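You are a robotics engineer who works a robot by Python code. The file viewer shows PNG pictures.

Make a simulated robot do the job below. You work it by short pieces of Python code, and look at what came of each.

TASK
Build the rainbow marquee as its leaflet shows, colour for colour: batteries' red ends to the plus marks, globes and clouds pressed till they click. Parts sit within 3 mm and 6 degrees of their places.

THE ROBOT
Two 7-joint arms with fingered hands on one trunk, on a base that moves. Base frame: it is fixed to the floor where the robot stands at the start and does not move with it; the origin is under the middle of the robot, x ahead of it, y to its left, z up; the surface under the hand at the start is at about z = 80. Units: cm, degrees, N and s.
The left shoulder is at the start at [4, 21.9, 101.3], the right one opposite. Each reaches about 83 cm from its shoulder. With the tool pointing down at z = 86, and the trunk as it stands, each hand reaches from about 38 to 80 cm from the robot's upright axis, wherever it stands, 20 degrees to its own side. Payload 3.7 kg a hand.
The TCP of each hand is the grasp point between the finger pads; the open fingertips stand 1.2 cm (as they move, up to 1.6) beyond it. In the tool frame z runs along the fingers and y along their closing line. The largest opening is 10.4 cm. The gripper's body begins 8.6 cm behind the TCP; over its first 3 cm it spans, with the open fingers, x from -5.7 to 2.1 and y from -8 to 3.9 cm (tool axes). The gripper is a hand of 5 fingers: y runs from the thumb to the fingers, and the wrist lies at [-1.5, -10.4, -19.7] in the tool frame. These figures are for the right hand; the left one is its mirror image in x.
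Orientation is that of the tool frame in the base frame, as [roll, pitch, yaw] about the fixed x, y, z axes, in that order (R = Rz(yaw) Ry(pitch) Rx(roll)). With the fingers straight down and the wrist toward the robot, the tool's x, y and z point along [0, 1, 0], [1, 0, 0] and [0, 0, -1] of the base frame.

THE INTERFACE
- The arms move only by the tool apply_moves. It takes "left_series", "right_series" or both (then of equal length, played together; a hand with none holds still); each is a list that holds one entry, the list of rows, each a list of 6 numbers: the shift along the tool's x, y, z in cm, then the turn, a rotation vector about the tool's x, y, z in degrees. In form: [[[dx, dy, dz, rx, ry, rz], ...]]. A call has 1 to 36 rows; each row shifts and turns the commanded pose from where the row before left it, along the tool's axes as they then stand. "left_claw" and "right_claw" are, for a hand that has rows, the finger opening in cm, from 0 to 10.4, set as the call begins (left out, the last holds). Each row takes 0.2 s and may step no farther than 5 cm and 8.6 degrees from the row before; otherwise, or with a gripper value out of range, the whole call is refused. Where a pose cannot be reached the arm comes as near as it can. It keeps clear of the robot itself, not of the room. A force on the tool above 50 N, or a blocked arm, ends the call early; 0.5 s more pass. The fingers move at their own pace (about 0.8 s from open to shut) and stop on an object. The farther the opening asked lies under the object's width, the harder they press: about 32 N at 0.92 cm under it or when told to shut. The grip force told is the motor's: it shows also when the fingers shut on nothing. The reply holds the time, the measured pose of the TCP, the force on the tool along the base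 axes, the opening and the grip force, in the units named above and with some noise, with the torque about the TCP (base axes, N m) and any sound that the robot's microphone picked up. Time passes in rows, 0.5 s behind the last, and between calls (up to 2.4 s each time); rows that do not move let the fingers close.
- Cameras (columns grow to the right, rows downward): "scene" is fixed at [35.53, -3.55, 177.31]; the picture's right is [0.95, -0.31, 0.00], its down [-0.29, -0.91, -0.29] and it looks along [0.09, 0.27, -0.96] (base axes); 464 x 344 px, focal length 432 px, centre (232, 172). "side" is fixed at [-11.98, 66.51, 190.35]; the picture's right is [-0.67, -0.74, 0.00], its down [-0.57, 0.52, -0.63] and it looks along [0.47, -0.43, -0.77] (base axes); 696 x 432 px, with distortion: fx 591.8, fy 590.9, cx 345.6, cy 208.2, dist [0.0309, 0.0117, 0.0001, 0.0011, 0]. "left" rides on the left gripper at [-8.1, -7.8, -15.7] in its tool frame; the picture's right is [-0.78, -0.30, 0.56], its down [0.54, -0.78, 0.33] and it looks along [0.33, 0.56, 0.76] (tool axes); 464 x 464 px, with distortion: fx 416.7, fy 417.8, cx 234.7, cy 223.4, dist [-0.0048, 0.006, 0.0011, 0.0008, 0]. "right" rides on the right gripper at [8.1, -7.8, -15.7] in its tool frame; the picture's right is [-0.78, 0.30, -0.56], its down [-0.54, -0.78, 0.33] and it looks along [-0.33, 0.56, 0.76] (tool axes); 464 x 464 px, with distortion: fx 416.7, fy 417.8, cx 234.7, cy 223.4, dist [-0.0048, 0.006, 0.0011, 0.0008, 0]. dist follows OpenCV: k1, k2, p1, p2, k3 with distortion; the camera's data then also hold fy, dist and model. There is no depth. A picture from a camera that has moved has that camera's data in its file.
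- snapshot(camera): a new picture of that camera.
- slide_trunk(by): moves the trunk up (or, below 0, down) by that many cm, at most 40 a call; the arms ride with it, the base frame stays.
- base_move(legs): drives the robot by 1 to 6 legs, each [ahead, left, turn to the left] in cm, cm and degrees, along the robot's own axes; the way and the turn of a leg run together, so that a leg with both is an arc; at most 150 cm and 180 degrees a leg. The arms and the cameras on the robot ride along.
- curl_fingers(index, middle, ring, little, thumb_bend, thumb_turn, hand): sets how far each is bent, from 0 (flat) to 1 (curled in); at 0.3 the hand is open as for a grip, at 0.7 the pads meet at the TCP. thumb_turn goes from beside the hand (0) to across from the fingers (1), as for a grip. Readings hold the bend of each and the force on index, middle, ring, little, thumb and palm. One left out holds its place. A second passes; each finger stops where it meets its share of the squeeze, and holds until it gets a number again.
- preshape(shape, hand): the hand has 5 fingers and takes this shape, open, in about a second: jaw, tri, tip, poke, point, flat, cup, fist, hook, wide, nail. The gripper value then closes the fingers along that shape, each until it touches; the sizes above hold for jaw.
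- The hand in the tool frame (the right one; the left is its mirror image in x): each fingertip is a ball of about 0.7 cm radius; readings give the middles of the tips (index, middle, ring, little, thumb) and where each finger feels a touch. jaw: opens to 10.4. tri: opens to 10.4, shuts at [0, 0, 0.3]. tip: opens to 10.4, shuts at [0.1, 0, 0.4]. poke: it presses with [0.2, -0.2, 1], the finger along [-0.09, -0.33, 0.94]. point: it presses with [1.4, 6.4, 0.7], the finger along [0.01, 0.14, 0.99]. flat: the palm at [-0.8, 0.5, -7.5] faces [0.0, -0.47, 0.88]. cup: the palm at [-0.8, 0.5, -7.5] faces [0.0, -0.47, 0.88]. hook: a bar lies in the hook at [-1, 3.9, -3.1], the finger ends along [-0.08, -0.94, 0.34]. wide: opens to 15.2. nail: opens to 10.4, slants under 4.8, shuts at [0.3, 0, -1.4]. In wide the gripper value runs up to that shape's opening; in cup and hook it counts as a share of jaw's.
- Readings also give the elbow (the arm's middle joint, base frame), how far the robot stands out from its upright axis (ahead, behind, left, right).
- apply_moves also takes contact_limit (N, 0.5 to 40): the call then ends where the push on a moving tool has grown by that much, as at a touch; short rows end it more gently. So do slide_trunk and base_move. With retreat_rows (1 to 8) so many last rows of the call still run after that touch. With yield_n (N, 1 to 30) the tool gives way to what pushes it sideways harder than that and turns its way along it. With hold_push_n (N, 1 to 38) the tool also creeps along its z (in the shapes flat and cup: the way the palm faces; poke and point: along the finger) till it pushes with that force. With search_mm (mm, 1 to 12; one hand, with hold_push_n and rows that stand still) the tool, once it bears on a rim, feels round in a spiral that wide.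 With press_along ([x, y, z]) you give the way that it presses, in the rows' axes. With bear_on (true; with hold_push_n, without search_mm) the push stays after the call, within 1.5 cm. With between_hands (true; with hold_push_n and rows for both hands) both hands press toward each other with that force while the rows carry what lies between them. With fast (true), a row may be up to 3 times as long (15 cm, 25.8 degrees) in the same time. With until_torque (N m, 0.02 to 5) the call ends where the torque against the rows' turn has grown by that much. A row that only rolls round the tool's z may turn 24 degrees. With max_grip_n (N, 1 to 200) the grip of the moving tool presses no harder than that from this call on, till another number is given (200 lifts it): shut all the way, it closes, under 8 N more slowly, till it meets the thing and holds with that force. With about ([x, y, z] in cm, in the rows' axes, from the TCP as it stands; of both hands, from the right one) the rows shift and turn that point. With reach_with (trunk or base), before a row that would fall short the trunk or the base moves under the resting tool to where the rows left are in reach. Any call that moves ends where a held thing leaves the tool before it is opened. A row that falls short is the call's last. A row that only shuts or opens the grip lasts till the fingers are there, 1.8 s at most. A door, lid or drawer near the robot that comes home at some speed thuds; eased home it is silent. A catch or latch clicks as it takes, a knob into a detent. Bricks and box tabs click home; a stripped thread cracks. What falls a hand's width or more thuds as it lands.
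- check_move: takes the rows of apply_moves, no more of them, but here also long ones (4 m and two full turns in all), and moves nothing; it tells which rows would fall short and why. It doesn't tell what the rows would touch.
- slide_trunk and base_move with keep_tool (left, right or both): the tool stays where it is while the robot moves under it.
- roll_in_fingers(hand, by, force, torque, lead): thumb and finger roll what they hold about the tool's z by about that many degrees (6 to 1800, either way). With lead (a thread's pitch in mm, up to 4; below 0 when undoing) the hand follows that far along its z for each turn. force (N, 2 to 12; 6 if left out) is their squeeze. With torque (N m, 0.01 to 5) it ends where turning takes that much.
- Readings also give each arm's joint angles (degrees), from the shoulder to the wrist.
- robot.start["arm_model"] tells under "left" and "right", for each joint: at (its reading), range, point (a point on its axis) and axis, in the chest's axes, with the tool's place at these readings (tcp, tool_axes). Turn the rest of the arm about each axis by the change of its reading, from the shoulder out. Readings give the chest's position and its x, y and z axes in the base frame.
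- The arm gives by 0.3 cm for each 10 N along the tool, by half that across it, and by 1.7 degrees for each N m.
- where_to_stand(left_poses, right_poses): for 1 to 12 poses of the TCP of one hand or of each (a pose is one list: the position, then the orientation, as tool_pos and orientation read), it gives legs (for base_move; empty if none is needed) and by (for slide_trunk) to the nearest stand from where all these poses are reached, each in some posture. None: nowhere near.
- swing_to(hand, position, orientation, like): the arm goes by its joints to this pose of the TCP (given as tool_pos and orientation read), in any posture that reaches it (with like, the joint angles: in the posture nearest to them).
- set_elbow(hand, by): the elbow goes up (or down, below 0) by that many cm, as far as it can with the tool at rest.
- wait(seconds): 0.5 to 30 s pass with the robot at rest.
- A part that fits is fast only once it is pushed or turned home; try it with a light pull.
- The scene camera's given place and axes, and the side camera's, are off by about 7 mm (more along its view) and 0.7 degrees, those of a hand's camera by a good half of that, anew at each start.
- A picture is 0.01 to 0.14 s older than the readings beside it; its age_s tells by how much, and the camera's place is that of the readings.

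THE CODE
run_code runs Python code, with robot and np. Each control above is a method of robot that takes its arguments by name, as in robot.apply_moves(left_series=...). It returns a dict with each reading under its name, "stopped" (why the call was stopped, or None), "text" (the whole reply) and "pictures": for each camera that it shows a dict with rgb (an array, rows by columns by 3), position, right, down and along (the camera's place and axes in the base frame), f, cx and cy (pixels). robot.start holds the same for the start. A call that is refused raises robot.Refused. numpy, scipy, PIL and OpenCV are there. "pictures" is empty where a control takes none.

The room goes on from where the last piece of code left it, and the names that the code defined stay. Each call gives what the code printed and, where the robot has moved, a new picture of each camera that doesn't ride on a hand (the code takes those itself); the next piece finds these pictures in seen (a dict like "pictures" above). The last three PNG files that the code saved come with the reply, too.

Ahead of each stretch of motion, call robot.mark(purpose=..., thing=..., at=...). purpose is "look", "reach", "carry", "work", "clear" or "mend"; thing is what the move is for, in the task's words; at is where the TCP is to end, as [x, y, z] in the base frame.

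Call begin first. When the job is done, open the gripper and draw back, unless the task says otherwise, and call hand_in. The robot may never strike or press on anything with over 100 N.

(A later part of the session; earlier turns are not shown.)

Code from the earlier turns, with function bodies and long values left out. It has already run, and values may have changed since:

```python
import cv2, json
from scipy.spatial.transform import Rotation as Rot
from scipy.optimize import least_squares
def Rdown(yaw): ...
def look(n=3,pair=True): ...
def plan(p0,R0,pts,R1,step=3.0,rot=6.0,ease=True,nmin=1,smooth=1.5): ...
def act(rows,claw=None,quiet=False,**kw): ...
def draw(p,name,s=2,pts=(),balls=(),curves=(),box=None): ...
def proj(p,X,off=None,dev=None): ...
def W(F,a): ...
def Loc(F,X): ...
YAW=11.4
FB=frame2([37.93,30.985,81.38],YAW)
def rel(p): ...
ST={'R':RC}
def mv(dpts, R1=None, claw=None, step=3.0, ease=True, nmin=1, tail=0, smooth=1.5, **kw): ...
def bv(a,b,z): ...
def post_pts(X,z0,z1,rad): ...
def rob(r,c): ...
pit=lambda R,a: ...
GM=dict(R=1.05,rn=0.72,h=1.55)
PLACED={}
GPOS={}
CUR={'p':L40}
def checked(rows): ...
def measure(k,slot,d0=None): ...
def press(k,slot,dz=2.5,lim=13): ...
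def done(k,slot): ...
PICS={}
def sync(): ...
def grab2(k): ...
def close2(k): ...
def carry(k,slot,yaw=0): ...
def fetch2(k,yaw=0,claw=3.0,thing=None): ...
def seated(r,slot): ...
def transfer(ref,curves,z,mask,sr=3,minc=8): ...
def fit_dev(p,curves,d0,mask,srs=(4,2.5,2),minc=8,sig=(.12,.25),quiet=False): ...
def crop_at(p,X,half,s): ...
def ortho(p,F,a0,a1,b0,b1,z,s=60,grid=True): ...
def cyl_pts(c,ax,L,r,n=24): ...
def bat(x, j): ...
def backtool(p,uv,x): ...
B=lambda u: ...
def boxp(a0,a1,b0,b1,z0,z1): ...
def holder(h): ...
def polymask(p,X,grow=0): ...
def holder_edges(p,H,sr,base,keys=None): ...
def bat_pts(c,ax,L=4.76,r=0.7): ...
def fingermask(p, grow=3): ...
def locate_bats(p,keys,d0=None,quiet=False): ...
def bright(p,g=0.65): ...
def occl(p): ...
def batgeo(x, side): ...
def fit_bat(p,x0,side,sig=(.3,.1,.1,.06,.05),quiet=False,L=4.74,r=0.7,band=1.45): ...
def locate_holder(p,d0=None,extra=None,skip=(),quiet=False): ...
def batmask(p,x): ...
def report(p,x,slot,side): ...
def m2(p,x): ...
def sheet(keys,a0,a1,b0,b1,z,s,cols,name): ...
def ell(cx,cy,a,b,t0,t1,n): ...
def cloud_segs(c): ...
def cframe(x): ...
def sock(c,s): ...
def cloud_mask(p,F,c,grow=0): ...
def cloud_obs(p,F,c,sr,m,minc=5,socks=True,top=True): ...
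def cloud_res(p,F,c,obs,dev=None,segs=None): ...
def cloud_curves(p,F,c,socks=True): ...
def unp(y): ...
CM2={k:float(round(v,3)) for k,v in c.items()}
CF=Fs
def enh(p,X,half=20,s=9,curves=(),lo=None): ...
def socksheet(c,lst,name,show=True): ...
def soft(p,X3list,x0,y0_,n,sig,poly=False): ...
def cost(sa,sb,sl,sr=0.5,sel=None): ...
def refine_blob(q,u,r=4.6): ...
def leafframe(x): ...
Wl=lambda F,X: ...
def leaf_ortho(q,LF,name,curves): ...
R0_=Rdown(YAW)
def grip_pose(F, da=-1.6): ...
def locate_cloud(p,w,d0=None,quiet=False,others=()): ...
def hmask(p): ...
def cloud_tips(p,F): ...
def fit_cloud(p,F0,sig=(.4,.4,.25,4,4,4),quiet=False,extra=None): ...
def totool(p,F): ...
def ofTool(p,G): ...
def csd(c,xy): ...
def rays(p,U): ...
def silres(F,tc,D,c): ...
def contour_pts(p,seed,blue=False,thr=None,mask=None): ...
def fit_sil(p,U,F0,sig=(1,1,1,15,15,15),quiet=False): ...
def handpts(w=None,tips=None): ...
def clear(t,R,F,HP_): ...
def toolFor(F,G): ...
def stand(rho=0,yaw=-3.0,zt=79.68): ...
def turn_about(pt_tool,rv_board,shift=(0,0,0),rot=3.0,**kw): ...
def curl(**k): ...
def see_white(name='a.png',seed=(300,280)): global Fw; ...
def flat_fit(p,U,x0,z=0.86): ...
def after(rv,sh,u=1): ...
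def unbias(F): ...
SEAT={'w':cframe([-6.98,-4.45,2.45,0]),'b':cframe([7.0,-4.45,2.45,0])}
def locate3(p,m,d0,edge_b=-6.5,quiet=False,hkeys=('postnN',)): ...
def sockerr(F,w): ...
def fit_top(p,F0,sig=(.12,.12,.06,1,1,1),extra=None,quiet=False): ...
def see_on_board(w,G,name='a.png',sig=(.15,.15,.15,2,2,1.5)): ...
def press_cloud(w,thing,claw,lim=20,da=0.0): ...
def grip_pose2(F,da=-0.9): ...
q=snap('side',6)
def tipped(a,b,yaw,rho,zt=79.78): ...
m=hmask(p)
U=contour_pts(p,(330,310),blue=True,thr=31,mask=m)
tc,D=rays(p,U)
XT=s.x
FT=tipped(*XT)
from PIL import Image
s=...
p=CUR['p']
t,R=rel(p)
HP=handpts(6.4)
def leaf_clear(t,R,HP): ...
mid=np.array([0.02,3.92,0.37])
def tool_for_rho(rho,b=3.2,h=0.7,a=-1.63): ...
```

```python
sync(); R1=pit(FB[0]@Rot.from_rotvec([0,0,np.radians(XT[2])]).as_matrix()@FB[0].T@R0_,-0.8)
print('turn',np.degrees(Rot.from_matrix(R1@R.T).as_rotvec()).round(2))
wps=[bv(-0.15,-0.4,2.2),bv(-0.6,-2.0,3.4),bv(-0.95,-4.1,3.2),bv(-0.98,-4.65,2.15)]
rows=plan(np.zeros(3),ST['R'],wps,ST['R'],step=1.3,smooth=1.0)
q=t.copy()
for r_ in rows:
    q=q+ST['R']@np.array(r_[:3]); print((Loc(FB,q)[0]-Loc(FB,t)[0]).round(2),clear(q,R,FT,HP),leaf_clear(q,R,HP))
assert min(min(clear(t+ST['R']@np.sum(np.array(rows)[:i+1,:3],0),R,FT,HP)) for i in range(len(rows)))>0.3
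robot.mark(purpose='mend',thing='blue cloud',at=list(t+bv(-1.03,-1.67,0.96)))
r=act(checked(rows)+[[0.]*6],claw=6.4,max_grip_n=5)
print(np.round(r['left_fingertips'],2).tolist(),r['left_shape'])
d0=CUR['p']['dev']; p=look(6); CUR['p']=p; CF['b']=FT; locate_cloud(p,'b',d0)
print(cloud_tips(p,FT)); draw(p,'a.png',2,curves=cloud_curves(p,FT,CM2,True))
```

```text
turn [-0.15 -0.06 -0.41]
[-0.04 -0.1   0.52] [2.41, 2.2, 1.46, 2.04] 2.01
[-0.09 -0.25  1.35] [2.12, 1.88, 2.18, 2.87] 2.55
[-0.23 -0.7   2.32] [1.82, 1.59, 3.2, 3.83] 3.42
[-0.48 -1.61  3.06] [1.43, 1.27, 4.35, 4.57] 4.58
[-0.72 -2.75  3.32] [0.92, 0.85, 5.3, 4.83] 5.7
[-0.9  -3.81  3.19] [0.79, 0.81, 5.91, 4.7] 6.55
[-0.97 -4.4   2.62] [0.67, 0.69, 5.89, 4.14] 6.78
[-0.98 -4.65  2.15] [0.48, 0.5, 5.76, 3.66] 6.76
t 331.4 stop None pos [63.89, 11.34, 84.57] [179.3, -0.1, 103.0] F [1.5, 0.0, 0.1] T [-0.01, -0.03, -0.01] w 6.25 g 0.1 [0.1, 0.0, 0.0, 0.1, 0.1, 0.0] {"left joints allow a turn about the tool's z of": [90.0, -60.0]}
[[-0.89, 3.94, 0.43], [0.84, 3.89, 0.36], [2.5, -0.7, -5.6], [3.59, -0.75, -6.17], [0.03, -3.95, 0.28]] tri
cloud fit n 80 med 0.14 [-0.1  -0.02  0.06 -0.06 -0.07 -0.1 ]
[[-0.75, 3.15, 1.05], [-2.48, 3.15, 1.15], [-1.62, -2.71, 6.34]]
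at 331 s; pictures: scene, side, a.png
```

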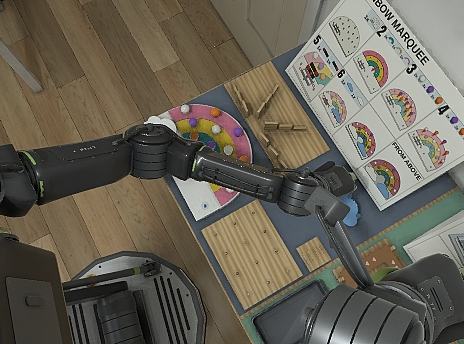

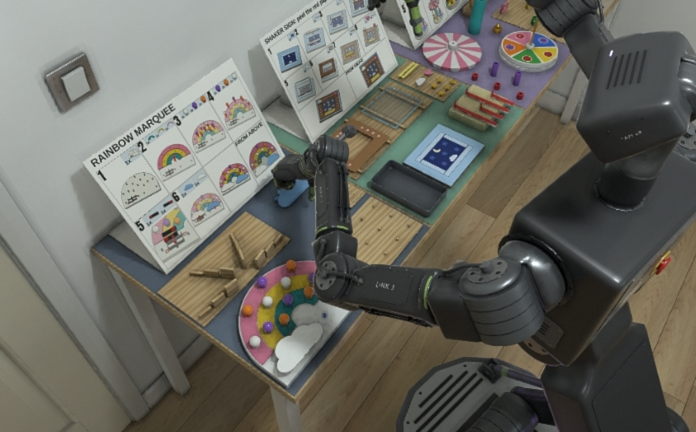

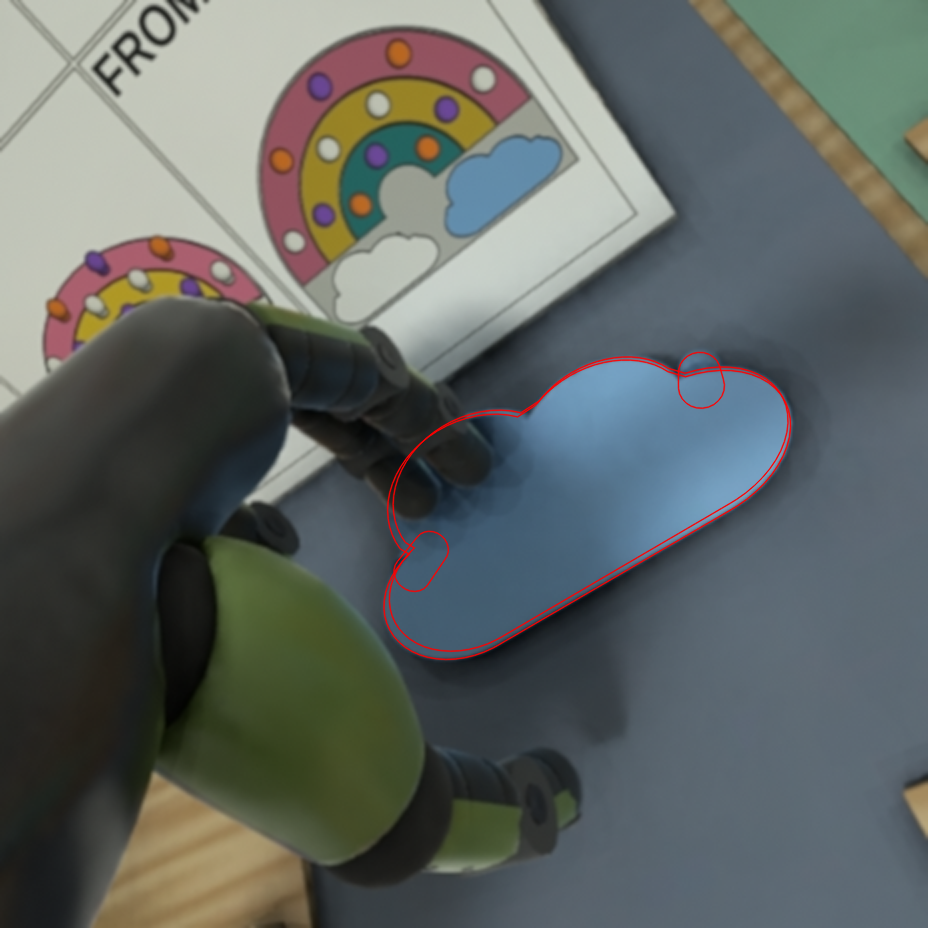

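```python
t,R=rel(p); mid=p['tips'][[0,1]].mean(0)
wps=[tool_for_rho(rho,b=3.17,h=0.72,a=-1.62)[0]-t for rho in (41.6,35,28,20,13,7)]
print([ (FB[0].T@w).round(2).tolist() for w in wps])
rows=plan(np.zeros(3),ST['R'],wps,ST['R'],step=0.36,smooth=0.2)
print(len(rows))
r=act(checked(rows)+[[0.]*6],contact_limit=3)
d0=CUR['p']['dev']; p=look(6); CUR['p']=p; p['dev']=d0.copy()
F7=tipped(XT[0],XT[1],XT[2],7)
print(cloud_tips(p,F7)); draw(p,'a.png',2,curves=cloud_curves(p,F7,CM2,True))
```

```text
[[-0.01, 0.27, -0.27], [-0.02, 0.73, -0.28], [-0.03, 1.23, -0.34], [-0.04, 1.78, -0.49], [-0.05, 2.24, -0.68], [-0.06, 2.61, -0.89]]
11
t 334.0 stop None pos [66.36, 11.94, 83.54] [179.3, -0.1, 103.0] F [0.5, 0.4, 0.7] T [-0.01, -0.03, 0.0] w 6.35 g 0.1 [0.0, 0.5, 0.0, 0.1, 0.0, 0.0] {'left_touch': [None, [1.23, 3.95, 1.18], None, None, None], "left joints allow a turn about the tool's z of": [70.0, -50.0]}
[[-0.92, 3.15, 0.71], [-2.69, 3.16, 0.73], [-1.78, -4.69, 1.73]]
at 334 s; pictures: scene, side, a.png
```

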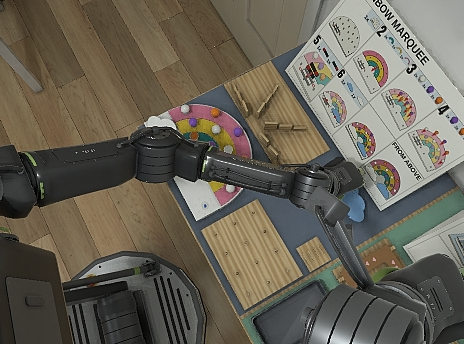

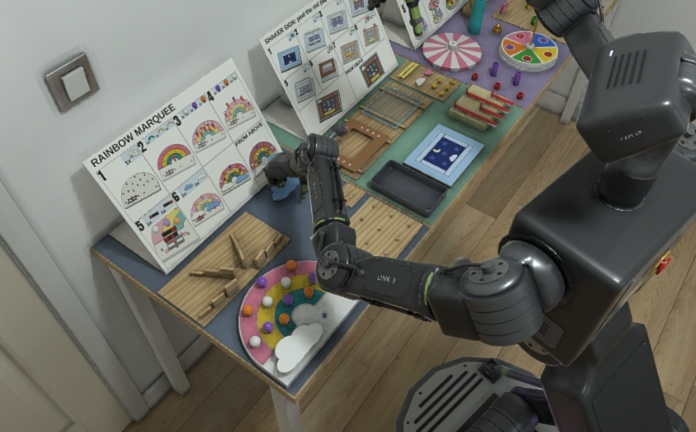

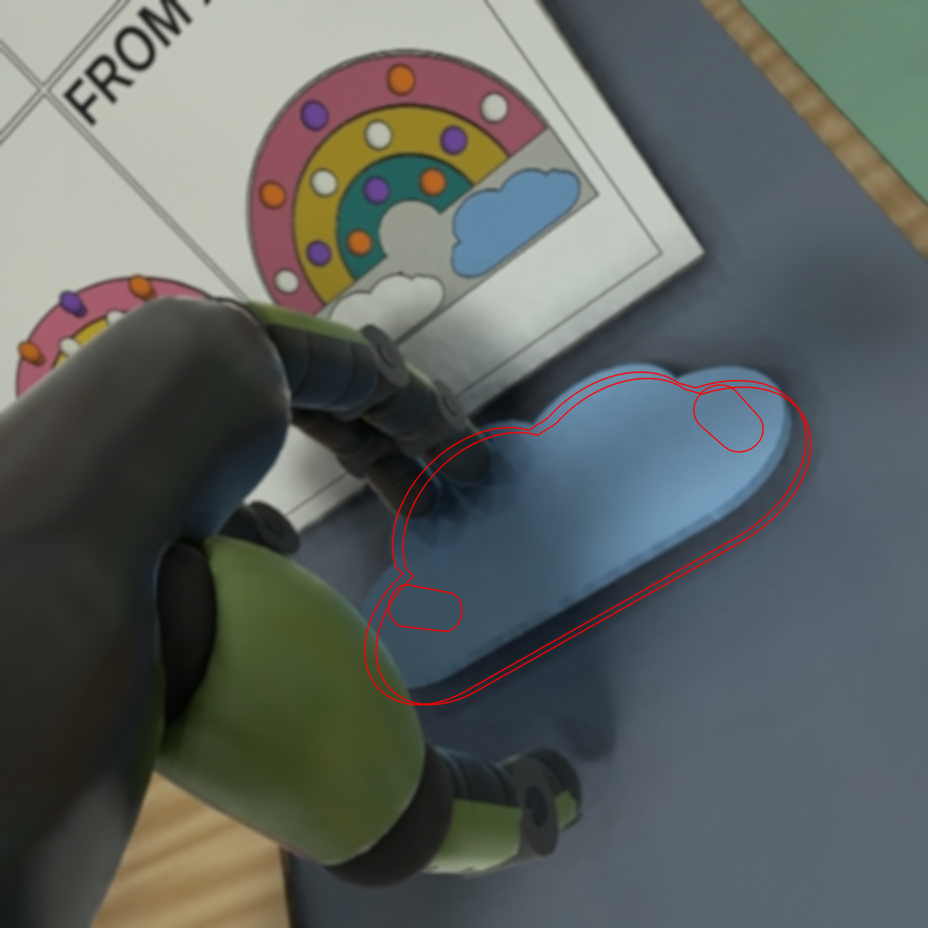

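```python
def tip2(a,b,yaw,rho,zt=79.78):
    if rho>=0: return tipped(a,b,yaw,rho,zt)
    F0=tipped(a,b,yaw,0,zt); pv=np.array([0,1.7,-2.45]); pw=W(F0,pv[None])[0]; Rm=F0[0]@Rot.from_rotvec(np.radians([rho,0,0])).as_matrix(); return (Rm,pw-Rm@pv)
im=p['rgbf']; g=im[...,2]-im[...,0]
print([g[y,x].round(0) for x,y in ((330,240),(260,280),(230,300),(215,330),(300,320),(400,260),(250,220))])
U=contour_pts(p,(330,240),blue=True,thr=27,mask=hmask(p)); print(len(U))
tc,D=rays(p,U)
for rho in (-12,-8,-4,0,4,8,12,16):
    s=least_squares(lambda x:rob(silres(tip2(x[0],x[1],x[2],rho),tc,D,CM2)*22,0.5),[XT[0],XT[1]+0.4,XT[2]]); print(rho,s.x.round(2),round(s.cost,1),np.median(np.abs(s.fun)).round(2),cloud_tips(p,tip2(*s.x,rho))[:2])
Fs=fit_sil(p,U,tip2(XT[0],XT[1]+0.4,XT[2],0))
draw(p,'a.png',3,box=(150,150,440,400),curves=cloud_curves(p,Fs,CM2,True))
im2=np.clip(p['rgbf']*1.8,0,255).astype(np.uint8)[150:400,150:440]; im2=cv2.resize(im2,None,fx=3,fy=3,interpolation=cv2.INTER_CUBIC)
for u in U: cv2.circle(im2,(int((u[0]-150+.5)*3),int((u[1]-150+.5)*3)),1,(255,255,0),-1)
Image.fromarray(im2).save('b.png')
```

```text
[np.float32(62.0), np.float32(38.0), np.float32(37.0), np.float32(35.0), np.float32(24.0), np.float32(26.0), np.float32(34.0)]
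135
-12 [25.83 25.33  1.25] 38.2 0.44 [[-0.8, 2.44, 1.23], [-2.57, 2.44, 1.25]]
-8 [25.83 25.61  1.26] 23.5 0.27 [[-0.81, 2.42, 1.14], [-2.58, 2.43, 1.15]]
-4 [25.8  25.85  1.13] 8.6 0.21 [[-0.79, 2.42, 1.06], [-2.56, 2.42, 1.07]]
0 [25.79 26.1   1.19] 23.9 0.32 [[-0.78, 2.41, 1.0], [-2.55, 2.42, 1.01]]
4 [25.79 26.31  1.19] 32.1 0.4 [[-0.78, 2.44, 0.88], [-2.55, 2.45, 0.89]]
8 [25.77 26.51  1.22] 36.2 0.49 [[-0.77, 2.47, 0.77], [-2.54, 2.49, 0.78]]
12 [25.99 26.27 -2.19] 68.7 1.1 [[-1.08, 2.87, 0.59], [-2.84, 2.78, 0.63]]
16 [26.01 26.45 -3.37] 71.3 1.1 [[-1.12, 2.88, 0.48], [-2.89, 2.76, 0.53]]
rot [-4.   0.9  1.7] origin [25.82 25.47  0.88] n 135 med 0.13 sd [0.01 0.02 0.04 0.35 0.36 0.22]
at 334 s; pictures: a.png, b.png
```

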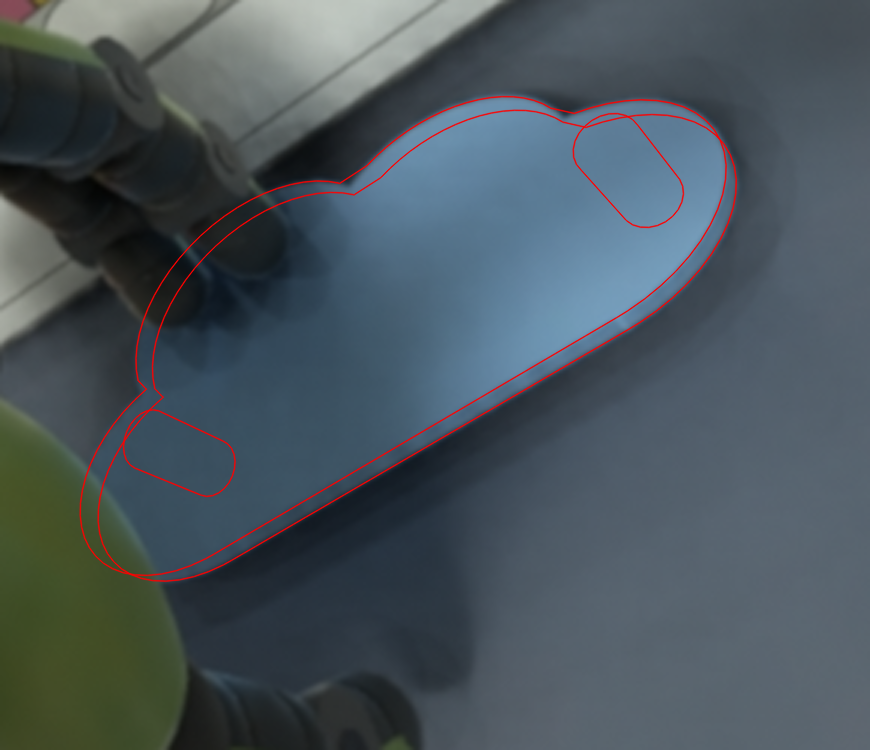

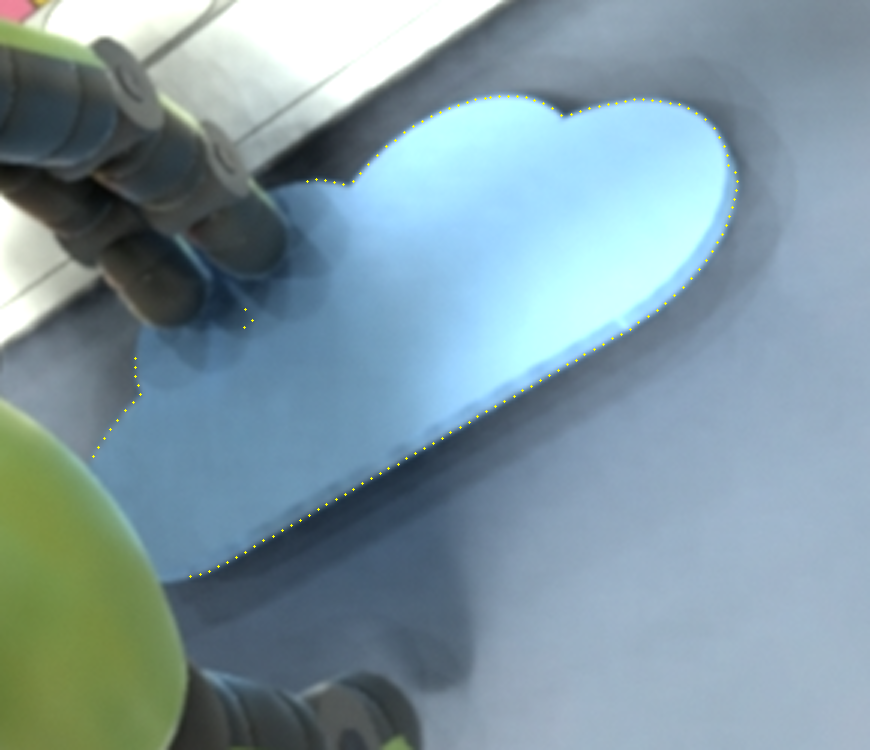

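```python
print('tips vs fit',cloud_tips(p,Fs),cloud_tips(p,unbias(Fs)))
TOUCHP=(p,Fs)
ds=[(0,-0.08,0.015)]*3+[(0,-0.03,0.04)]*3+[(0,0,0.06)]*3+[(0,0.03,0.1)]*2
rows=[[float(v) for v in np.r_[ST['R'].T@bv(*d),0,0,0]] for d in ds]
r=act(checked(rows)+[[0.]*6])
d0=CUR['p']['dev']; p=look(6); CUR['p']=p; p['dev']=d0.copy()
U=contour_pts(p,(330,240),blue=True,thr=27,mask=hmask(p)); tc,D=rays(p,U)
for rho in (-4,-2,0,2,4):
    s=least_squares(lambda x:rob(silres(tip2(x[0],x[1],x[2],rho),tc,D,CM2)*22,0.5),[25.8,25.85,1.15]); print(rho,s.x.round(2),round(s.cost,1),np.median(np.abs(s.fun)).round(2),cloud_tips(p,tip2(*s.x,rho))[:2])
Fs=fit_sil(p,U,tip2(25.8,25.85,1.15,0))
draw(p,'a.png',3,box=(150,150,440,440),curves=cloud_curves(p,Fs,CM2,False))
```

```text
tips vs fit [[-0.79, 2.38, 1.13], [-2.56, 2.4, 1.11], [-1.73, -5.5, 0.62]] [[-0.79, 2.39, 1.1], [-2.56, 2.4, 1.12], [-1.67, -5.49, 0.58]]
t 336.5 stop None pos [66.01, 11.93, 84.12] [179.3, -0.1, 103.0] F [0.3, 0.5, -0.3] T [0.03, -0.01, -0.02] w 6.3 g 0.1 [0.1, 0.0, 0.0, 0.0, 0.0, 0.1] {"left joints allow a turn about the tool's z of": [80.0, -50.0]}
-4 [25.84 25.29  2.56] 15.3 0.22 [[-0.76, 2.71, 1.53], [-2.45, 2.67, 1.63]]
-2 [25.83 25.41  2.58] 7.8 0.22 [[-0.76, 2.73, 1.49], [-2.45, 2.7, 1.59]]
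0 [25.81 25.52  2.49] 9.9 0.25 [[-0.75, 2.76, 1.45], [-2.44, 2.72, 1.55]]
2 [25.78 25.62  2.49] 17.8 0.32 [[-0.73, 2.79, 1.37], [-2.42, 2.76, 1.48]]
4 [25.77 25.72  2.52] 22.8 0.39 [[-0.71, 2.82, 1.3], [-2.4, 2.8, 1.41]]
rot [0.1 0.6 2.9] origin [25.84 24.99  0.7 ] n 136 med 0.11 sd [0.01 0.02 0.03 0.35 0.35 0.19]
at 337 s; pictures: scene, side, a.png
```

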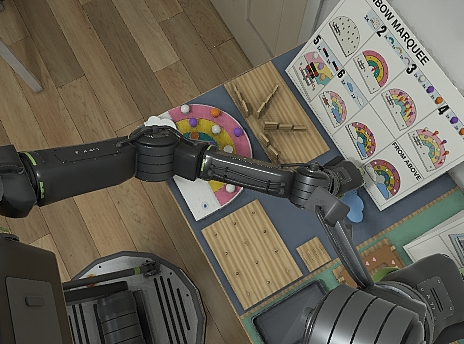

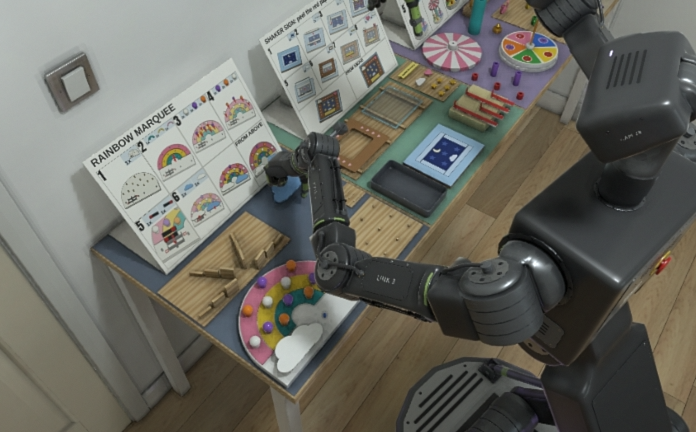

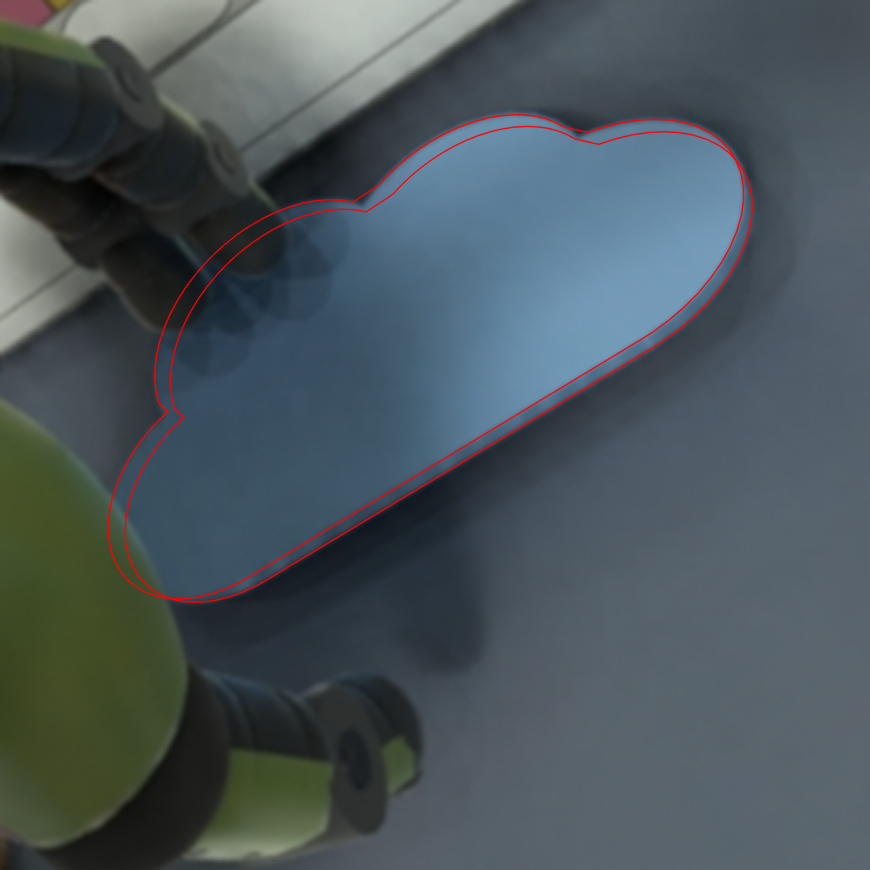

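```python
CF['b']=flat_fit(p,U,[25.84,24.95,2.5],0.85); locate_cloud(p,'b',p['dev']); print(cloud_tips(p,CF['b']))
Fc=CF['b']; t,R=rel(p)
TP=np.array([[-0.88,3.92,0.39],[0.89,3.90,0.37],[0.03,-3.95,0.28]])
def gaps(t,R,F,tips):
    L_=Loc(F,t+tips@R.T); return np.round(csd(CM2,L_[:,:2]),2).tolist(),np.round(L_[:,2],2).tolist(),np.round(L_[:,0],2).tolist()
R1=pit(Fc[0]@FB[0].T@R0_,-0.8)
def grip_t(F,R1,tips,a=-1.55,z=-0.08,bias=0.33):
    def f(x):
        L_=Loc(F,x+tips@R1.T); d=csd(CM2,L_[:,:2]); return [L_[:2,0].mean()-a,(d[2]-d[:2].mean())-bias,L_[:,2].mean()-z]
    return least_squares(f,W(F,np.array([[a,1.1,0.2]]))[0]).x
tg=grip_t(Fc,R1,TP); print('target',tg.round(2),gaps(tg,R1,Fc,TP),'leaflet',leaf_clear(tg,R1,HP))
th=tg+[0,0,1.15]
dR=R1@R.T; print('turn',np.degrees(Rot.from_matrix(dR).as_rotvec()).round(2),'move',(FB[0].T@(th-t)).round(2))
robot.mark(purpose='reach',thing='blue cloud',at=list(tg))
d=th-t
r=mv([np.r_[d[:2]*0.8,0.05],d],dR@ST['R'],step=0.8,smooth=0.4,tail=1)
d0=CUR['p']['dev']; p=look(6); CUR['p']=p; locate_cloud(p,'b',d0); t,R=rel(p)
print(np.round(p['tips'][[0,1,4]],2).tolist(),gaps(t,R,Fc,TP))
draw(p,'a.png',3,box=(150,150,440,440),curves=cloud_curves(p,Fc,CM2,False),balls=[(t+R@q,0.7) for q in TP])
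```

```text
flat [25.83 24.92  2.49] 0.25
cloud fit n 120 med 0.12 [-0.15 -0.03  0.15 -0.07 -0.15 -0.15]
[[-0.75, 2.71, 1.55], [-2.44, 2.68, 1.65], [-1.8, -5.16, 1.58]]
target [68.03 12.32 82.48] ([0.9, 0.85, 1.21], [-0.09, -0.07, -0.09], [-0.66, -2.44, -1.58]) leaflet 1.84
turn [-0.09  0.04  0.95] move [ 0.06  2.18 -0.52]
t 338.1 stop None pos [68.28, 12.33, 83.55] [179.0, 0.0, 104.0] F [0.0, -0.4, -0.1] T [-0.02, 0.0, -0.01] w 6.3 g 0.2 [0.0, 0.0, 0.0, 0.0, 0.0, 0.0] {"left joints allow a turn about the tool's z of": [60.0, -30.0]}
cloud fit n 79 med 0.14 [-0.23  0.08  0.09 -0.11 -0.16 -0.18]
[[-0.89, 3.94, 0.43], [0.8, 3.88, 0.33], [0.03, -3.95, 0.28]] ([0.91, 0.85, 1.21], [1.06, 1.07, 1.03], [-0.65, -2.42, -1.56])
at 338 s; pictures: scene, side, a.png
```

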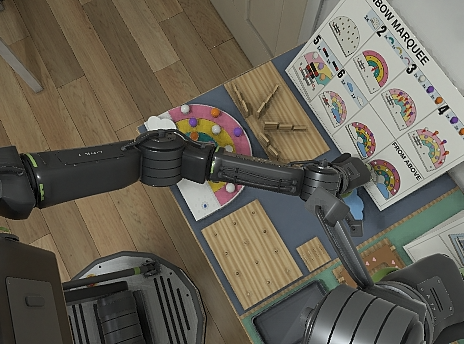

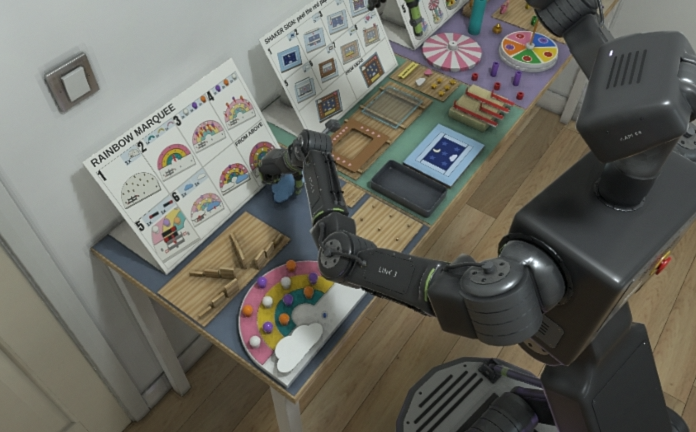

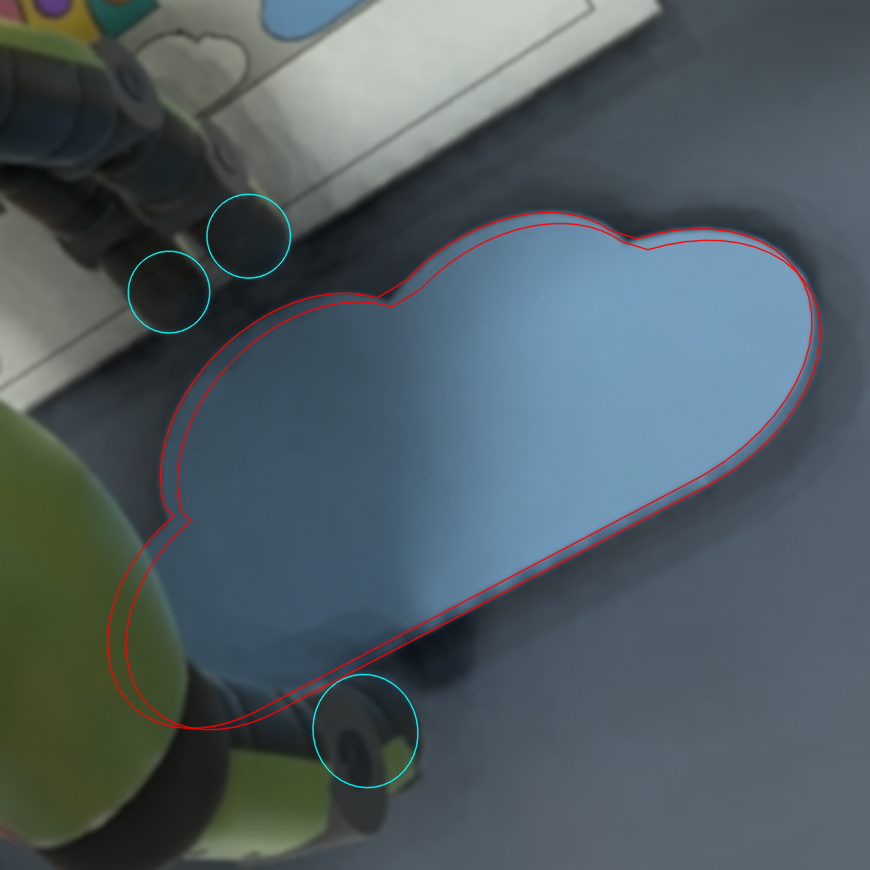

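```python
tg=grip_t(Fc,R,TP); d=tg-t; print((FB[0].T@d).round(2))
r=mv([d],step=0.4,tail=1,contact_limit=2)
d0=CUR['p']['dev']; p=look(6); CUR['p']=p; locate_cloud(p,'b',d0); t,R=rel(p)
print(r['left_bend'],np.round(p['tips'][[0,1,4]],2).tolist(),gaps(t,R,Fc,TP))
U=contour_pts(p,(340,270),blue=True,thr=27,mask=hmask(p)); Fs=fit_sil(p,U,Fc); print(gaps(t,R,unbias(Fs),TP))
draw(p,'a.png',3,box=(150,150,440,440),curves=cloud_curves(p,Fc,CM2,False),balls=[(t+R@q,0.7) for q in TP])
```

```text
[-0.01 -0.   -1.13]
t 339.3 stop None pos [68.33, 12.24, 82.38] [179.0, 0.0, 104.0] F [0.1, 0.2, 0.8] T [-0.01, 0.0, 0.01] w 6.3 g 0.0 [0.0, 0.1, 0.0, 0.1, 0.0, 0.0] {"left joints allow a turn about the tool's z of": [60.0, -30.0]}
cloud fit n 96 med 0.1 [-0.2   0.05 -0.03 -0.19 -0.16 -0.17]
[0.45, 0.46, 0.95, 0.96, 0.47, 0.99] [[-0.89, 3.94, 0.43], [0.8, 3.88, 0.33], [0.03, -3.95, 0.28]] ([0.9, 0.83, 1.22], [-0.03, -0.02, -0.05], [-0.62, -2.39, -1.52])
rot [0.8 0.6 2.9] origin [25.84 24.95  0.76] n 132 med 0.11 sd [0.01 0.01 0.04 0.52 0.28 0.17]
([0.9, 0.82, 1.23], [-0.03, -0.01, 0.03], [-0.62, -2.39, -1.51])
at 339 s; pictures: scene, side, a.png
```

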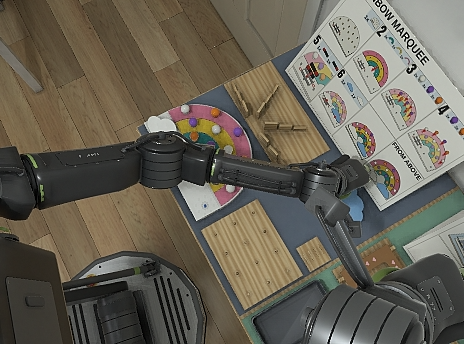

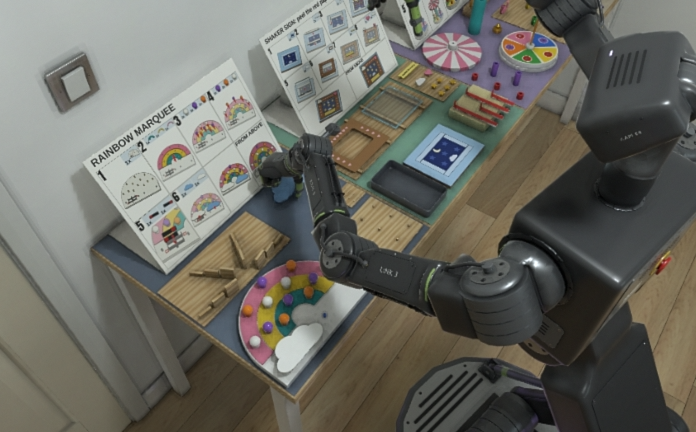

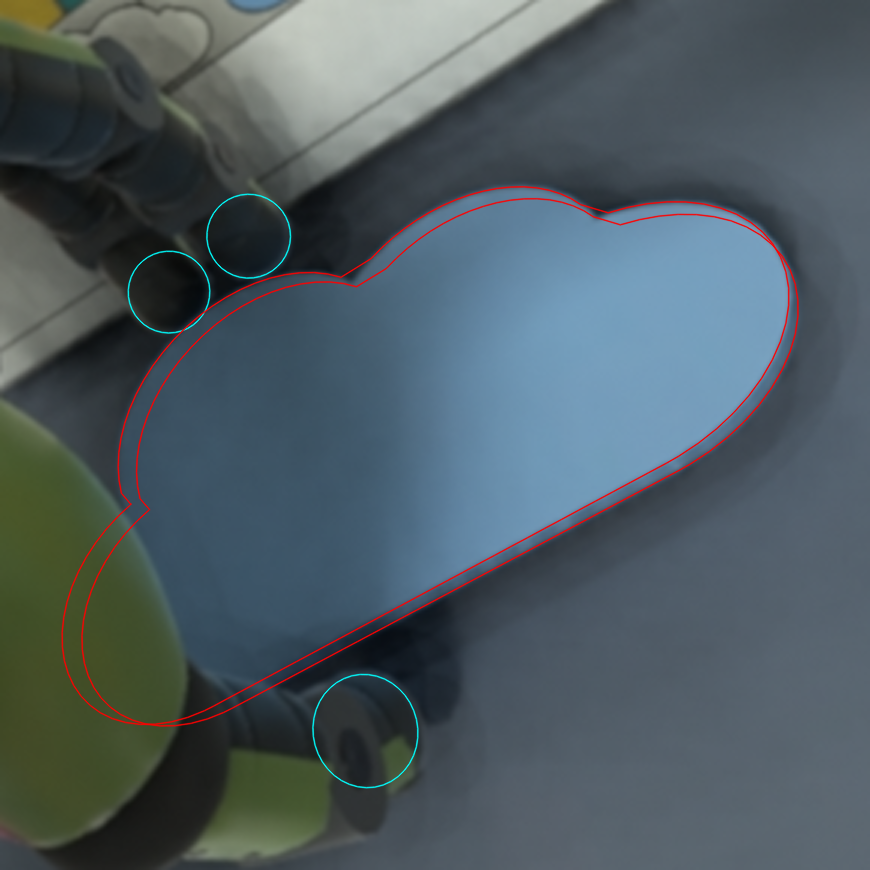

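```python
import linecache,re
ks=[k for k in linecache.cache if not k.startswith('/usr') and 'site-packages' not in k]
print(len(ks),ks[-5:])
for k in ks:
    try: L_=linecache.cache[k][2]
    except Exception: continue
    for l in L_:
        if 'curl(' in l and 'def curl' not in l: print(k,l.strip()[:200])
print(list(PICS.keys())[-15:] if isinstance(PICS,dict) else len(PICS))
```

```text
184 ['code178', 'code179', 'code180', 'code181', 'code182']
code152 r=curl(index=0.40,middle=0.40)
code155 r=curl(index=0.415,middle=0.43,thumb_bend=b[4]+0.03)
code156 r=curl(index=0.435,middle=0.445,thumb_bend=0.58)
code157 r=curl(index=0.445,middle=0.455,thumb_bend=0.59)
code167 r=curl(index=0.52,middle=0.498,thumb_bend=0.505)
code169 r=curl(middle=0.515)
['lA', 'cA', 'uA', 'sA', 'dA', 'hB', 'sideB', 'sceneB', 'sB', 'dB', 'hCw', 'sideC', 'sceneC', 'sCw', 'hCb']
at 339 s; pictures: none, as the robot has not moved
```

```python
r=act([[0.]*6]*5,claw=5.2,max_grip_n=6)
d0=CUR['p']['dev']; p=look(6); CUR['p']=p; p['dev']=d0.copy(); t,R=rel(p); tp=p['tips'][[0,1,4]]
print(np.round(tp,2).tolist())
U=contour_pts(p,(340,270),blue=True,thr=27,mask=hmask(p)); Fs=fit_sil(p,U,Fc); print(gaps(t,R,unbias(Fs),tp))
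Fb=fit_top(p,unbias(Fs),(.2,.2,.1,2,2,2)); Fb=fit_top(p,Fb,(.2,.2,.1,2,2,2)); print(gaps(t,R,Fb,tp),np.degrees(Rot.from_matrix(FB[0].T@Fb[0]).as_rotvec()).round(1),Loc(FB,Fb[1]).round(2))
draw(bright(p,0.8),'a.png',3,box=(150,150,440,440),curves=cloud_curves(p,Fc,CM2,False))
```

```text
t 341.2 stop None pos [68.09, 12.2, 82.49] [179.0, 0.0, 104.0] F [1.3, 0.6, 1.0] T [-0.01, 0.03, 0.01] w 5.31 g 3.9 [1.7, 1.5, 0.0, 0.0, 3.4, 0.0] {'left_mean force': [0.04, 0.0, 0.29], 'left_touch': [[-0.83, 2.91, 0.39], [0.7, 2.77, 0.42], None, None, [-0.01, -2.78, 0.25]], "left joints allow a turn about the tool's z of": [60.0, -30.0]}
[[-0.89, 3.37, 0.41], [0.91, 3.36, 0.42], [-0.05, -3.39, 0.25]]
rot [0.9 0.8 3. ] origin [25.73 24.9   0.67] n 120 med 0.12 sd [0.01 0.02 0.04 0.62 0.32 0.2 ]
([0.37, 0.29, 0.67], [0.0, -0.01, 0.14], [-0.56, -2.36, -1.42])
top fit change [ 0.01  0.    0.01 -0.32  0.79  0.25] n 69 med 0.08
top fit change [ 0.   -0.    0.   -0.06  0.03  0.02] n 69 med 0.08
([0.37, 0.29, 0.68], [0.02, -0.02, 0.1], [-0.56, -2.36, -1.45]) [0.3 0.7 2.8] [[25.73 24.89  0.72]]
at 341 s; pictures: scene, side, a.png
```

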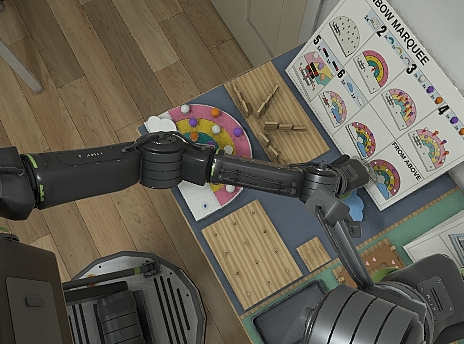

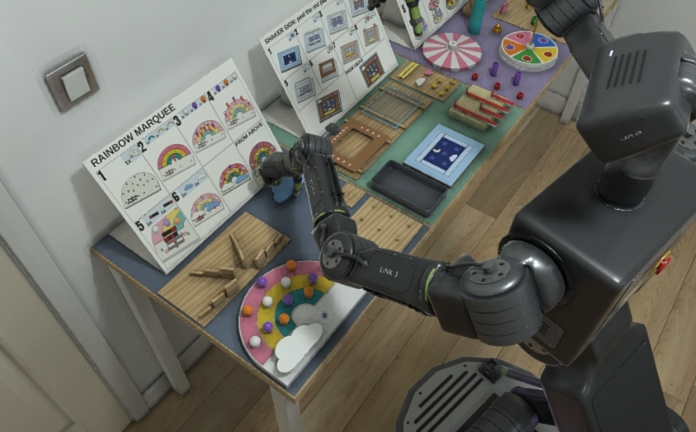

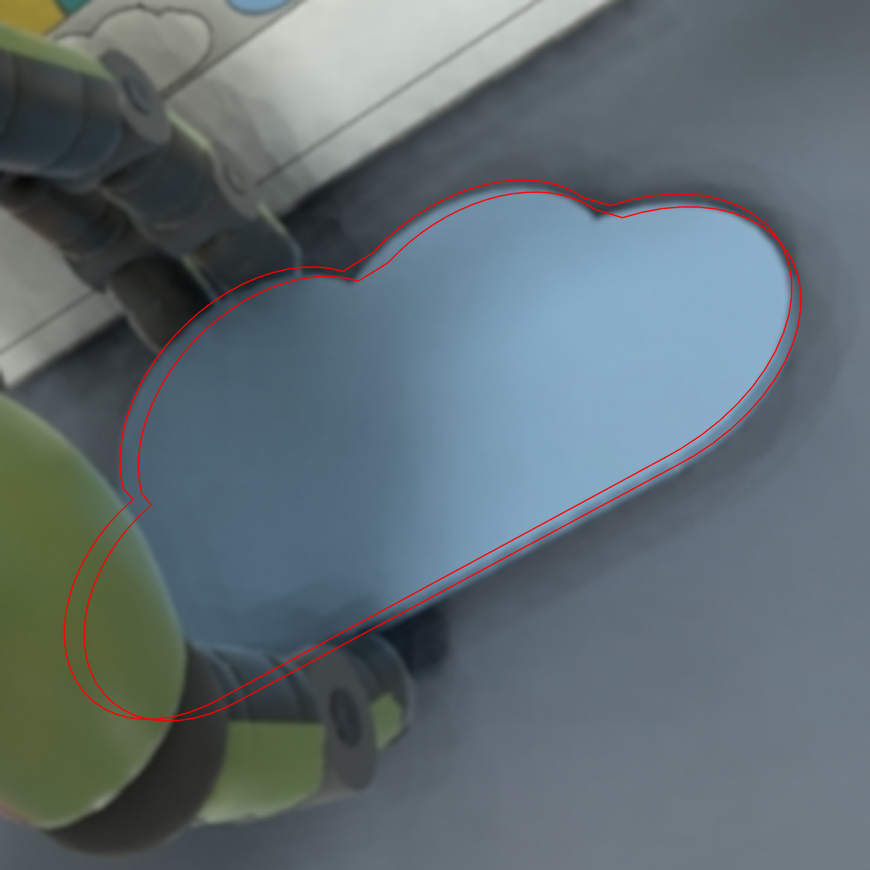

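```python
GB0=totool(p,Fs)
robot.mark(purpose='carry',thing='blue cloud',at=[35.7,24.3,84.1])
r=mv([bv(0,-0.15,2.6)],step=0.8)
d0=CUR['p']['dev']; p=look(6); CUR['p']=p; p['dev']=d0.copy(); PICS['uCb']=p; t,R=rel(p); tp=p['tips'][[0,1,4]]
U=contour_pts(p,(340,270),blue=True,thr=29,mask=hmask(p)); Fs=fit_sil(p,U,ofTool(p,GB0)); print(gaps(t,R,unbias(Fs),tp))
G2=totool(p,Fs); print('moved in hand',(G2[1]-GB0[1]).round(2),np.degrees(Rot.from_matrix(GB0[0].T@G2[0]).as_rotvec()).round(1))
draw(bright(p,0.8),'a.png',3,box=(150,150,440,440),curves=cloud_curves(p,Fs,CM2,False))
```

```text
t 342.6 stop None pos [67.98, 12.41, 85.2] [179.0, 0.1, 104.0] F [-0.1, 0.0, -0.1] T [-0.02, 0.0, 0.0] w 5.3 g 3.8 [1.3, 2.0, 0.0, 0.1, 3.5, 0.1] {'left_touch': [[-0.8, 2.73, 0.44], [0.68, 2.82, 0.36], None, None, [-0.01, -2.86, 0.32]], "left joints allow a turn about the tool's z of": [70.0, -40.0]}
rot [0.4 1.4 2.3] origin [25.76 24.84  3.32] n 120 med 0.11 sd [0.01 0.02 0.04 0.64 0.35 0.21]
([0.37, 0.35, 0.67], [0.04, 0.06, 0.09], [-0.61, -2.31, -1.39])
moved in hand [ 0.   -0.01 -0.  ] [-0.6  0.8 -0.7]
at 343 s; pictures: scene, side, a.png
```

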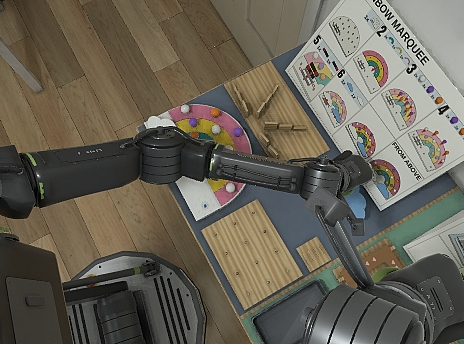

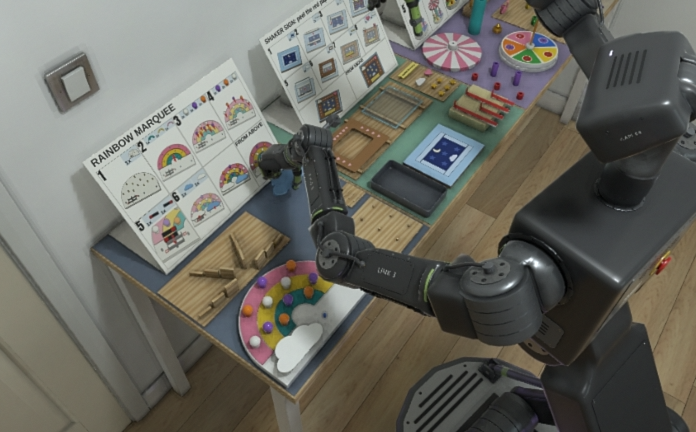

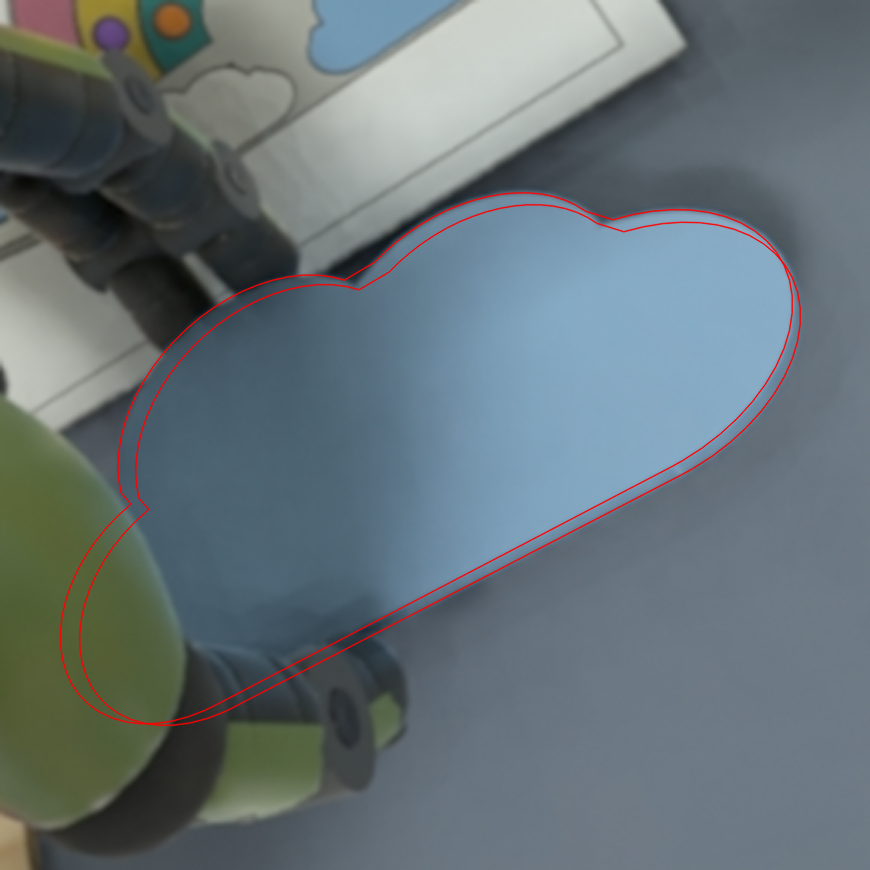

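```python
GBl=totool(p,unbias(Fs))
ts_,Rs_=toolFor(SEAT['b'],GBl)
def globe_clear(t,R,HP_):
    X=t+HP_[:,:3]@R.T; o={k:round(float((np.linalg.norm(X-GPOS[k],axis=1)-HP_[:,3]).min()-GM['R']),2) for k in PLACED if k in GPOS}; return sorted(o.items(),key=lambda z:z[1])[:2]
for w in (5.3,5.9,6.4): print(w,[globe_clear(ts_+[0,0,dz],Rs_,handpts(w)) for dz in (0,0.5)])
th_,Rh=toolFor((SEAT['b'][0],SEAT['b'][1]+[0,0,1.85]),GBl); dR=Rh@R.T; print(th_,np.degrees(FB[0].T@Rot.from_matrix(dR).as_rotvec()))
robot.mark(purpose='carry',thing='blue cloud',at=list(ts_))
tr=t.copy()
wp=[np.r_[tr[:2]+0.15*(th_-tr)[:2],88.2],np.r_[th_[:2],88.5],th_]
rows=plan(tr,ST['R'],wp,dR@ST['R'],step=2.2,smooth=2.0); print(len(rows))
q=tr.copy(); Rq=ST['R'].copy(); worst=9
for r_ in rows:
    q=q+Rq@np.array(r_[:3]); Rq=Rq@Rot.from_rotvec(np.radians(r_[3:])).as_matrix(); F_=(Rq@GBl[0],q+Rq@GBl[1])
    S=np.vstack([W(F_,sock(CM2,s)) for s in(-1,1)]); worst=min(worst,min(np.linalg.norm(S-GPOS[k],axis=1).min()-GM['R'] for k in PLACED if k in GPOS))
print('least socket-globe gap',round(worst,2)); assert worst>0.6
r=act(checked(rows)); ST['R']=dR@ST['R']
p=look(6); CUR['p']=p; PICS['sCb']=p; p['dev']=np.array([-0.05,0.0,0,-0.15,0,0.35])
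draw(p,'a.png',2,curves=cloud_curves(p,ofTool(p,GBl),CM2,False)+[W(FB,post_pts([a,-3.3],0,1.22,0.29)) for a in (2.21,11.79)])
```

```text
5.3 [[('t2', 0.6), ('y3', 1.79)], [('t2', 0.9), ('y3', 2.07)]]
5.9 [[('t2', 0.39), ('y3', 1.59)], [('t2', 0.69), ('y3', 1.88)]]
6.4 [[('t2', 0.22), ('y3', 1.43)], [('t2', 0.5), ('y3', 1.71)]]
[35.58 24.88 86.07] [-0.14 -0.52 -1.92]
23
least socket-globe gap 1.21
t 347.7 stop None pos [35.67, 24.85, 85.78] [179.3, 0.6, 102.1] F [-1.1, 0.0, 0.0] T [0.02, 0.02, 0.0] w 5.3 g 3.3 [1.4, 2.0, 0.1, 0.1, 3.3, 0.1] {'left_touch': [[-0.81, 2.79, 0.47], [0.64, 2.76, 0.4], None, None, [0.05, -2.77, 0.32]], "left joints allow a turn about the tool's z of": [260.0, -30.0]}
at 348 s; pictures: scene, side, a.png
```

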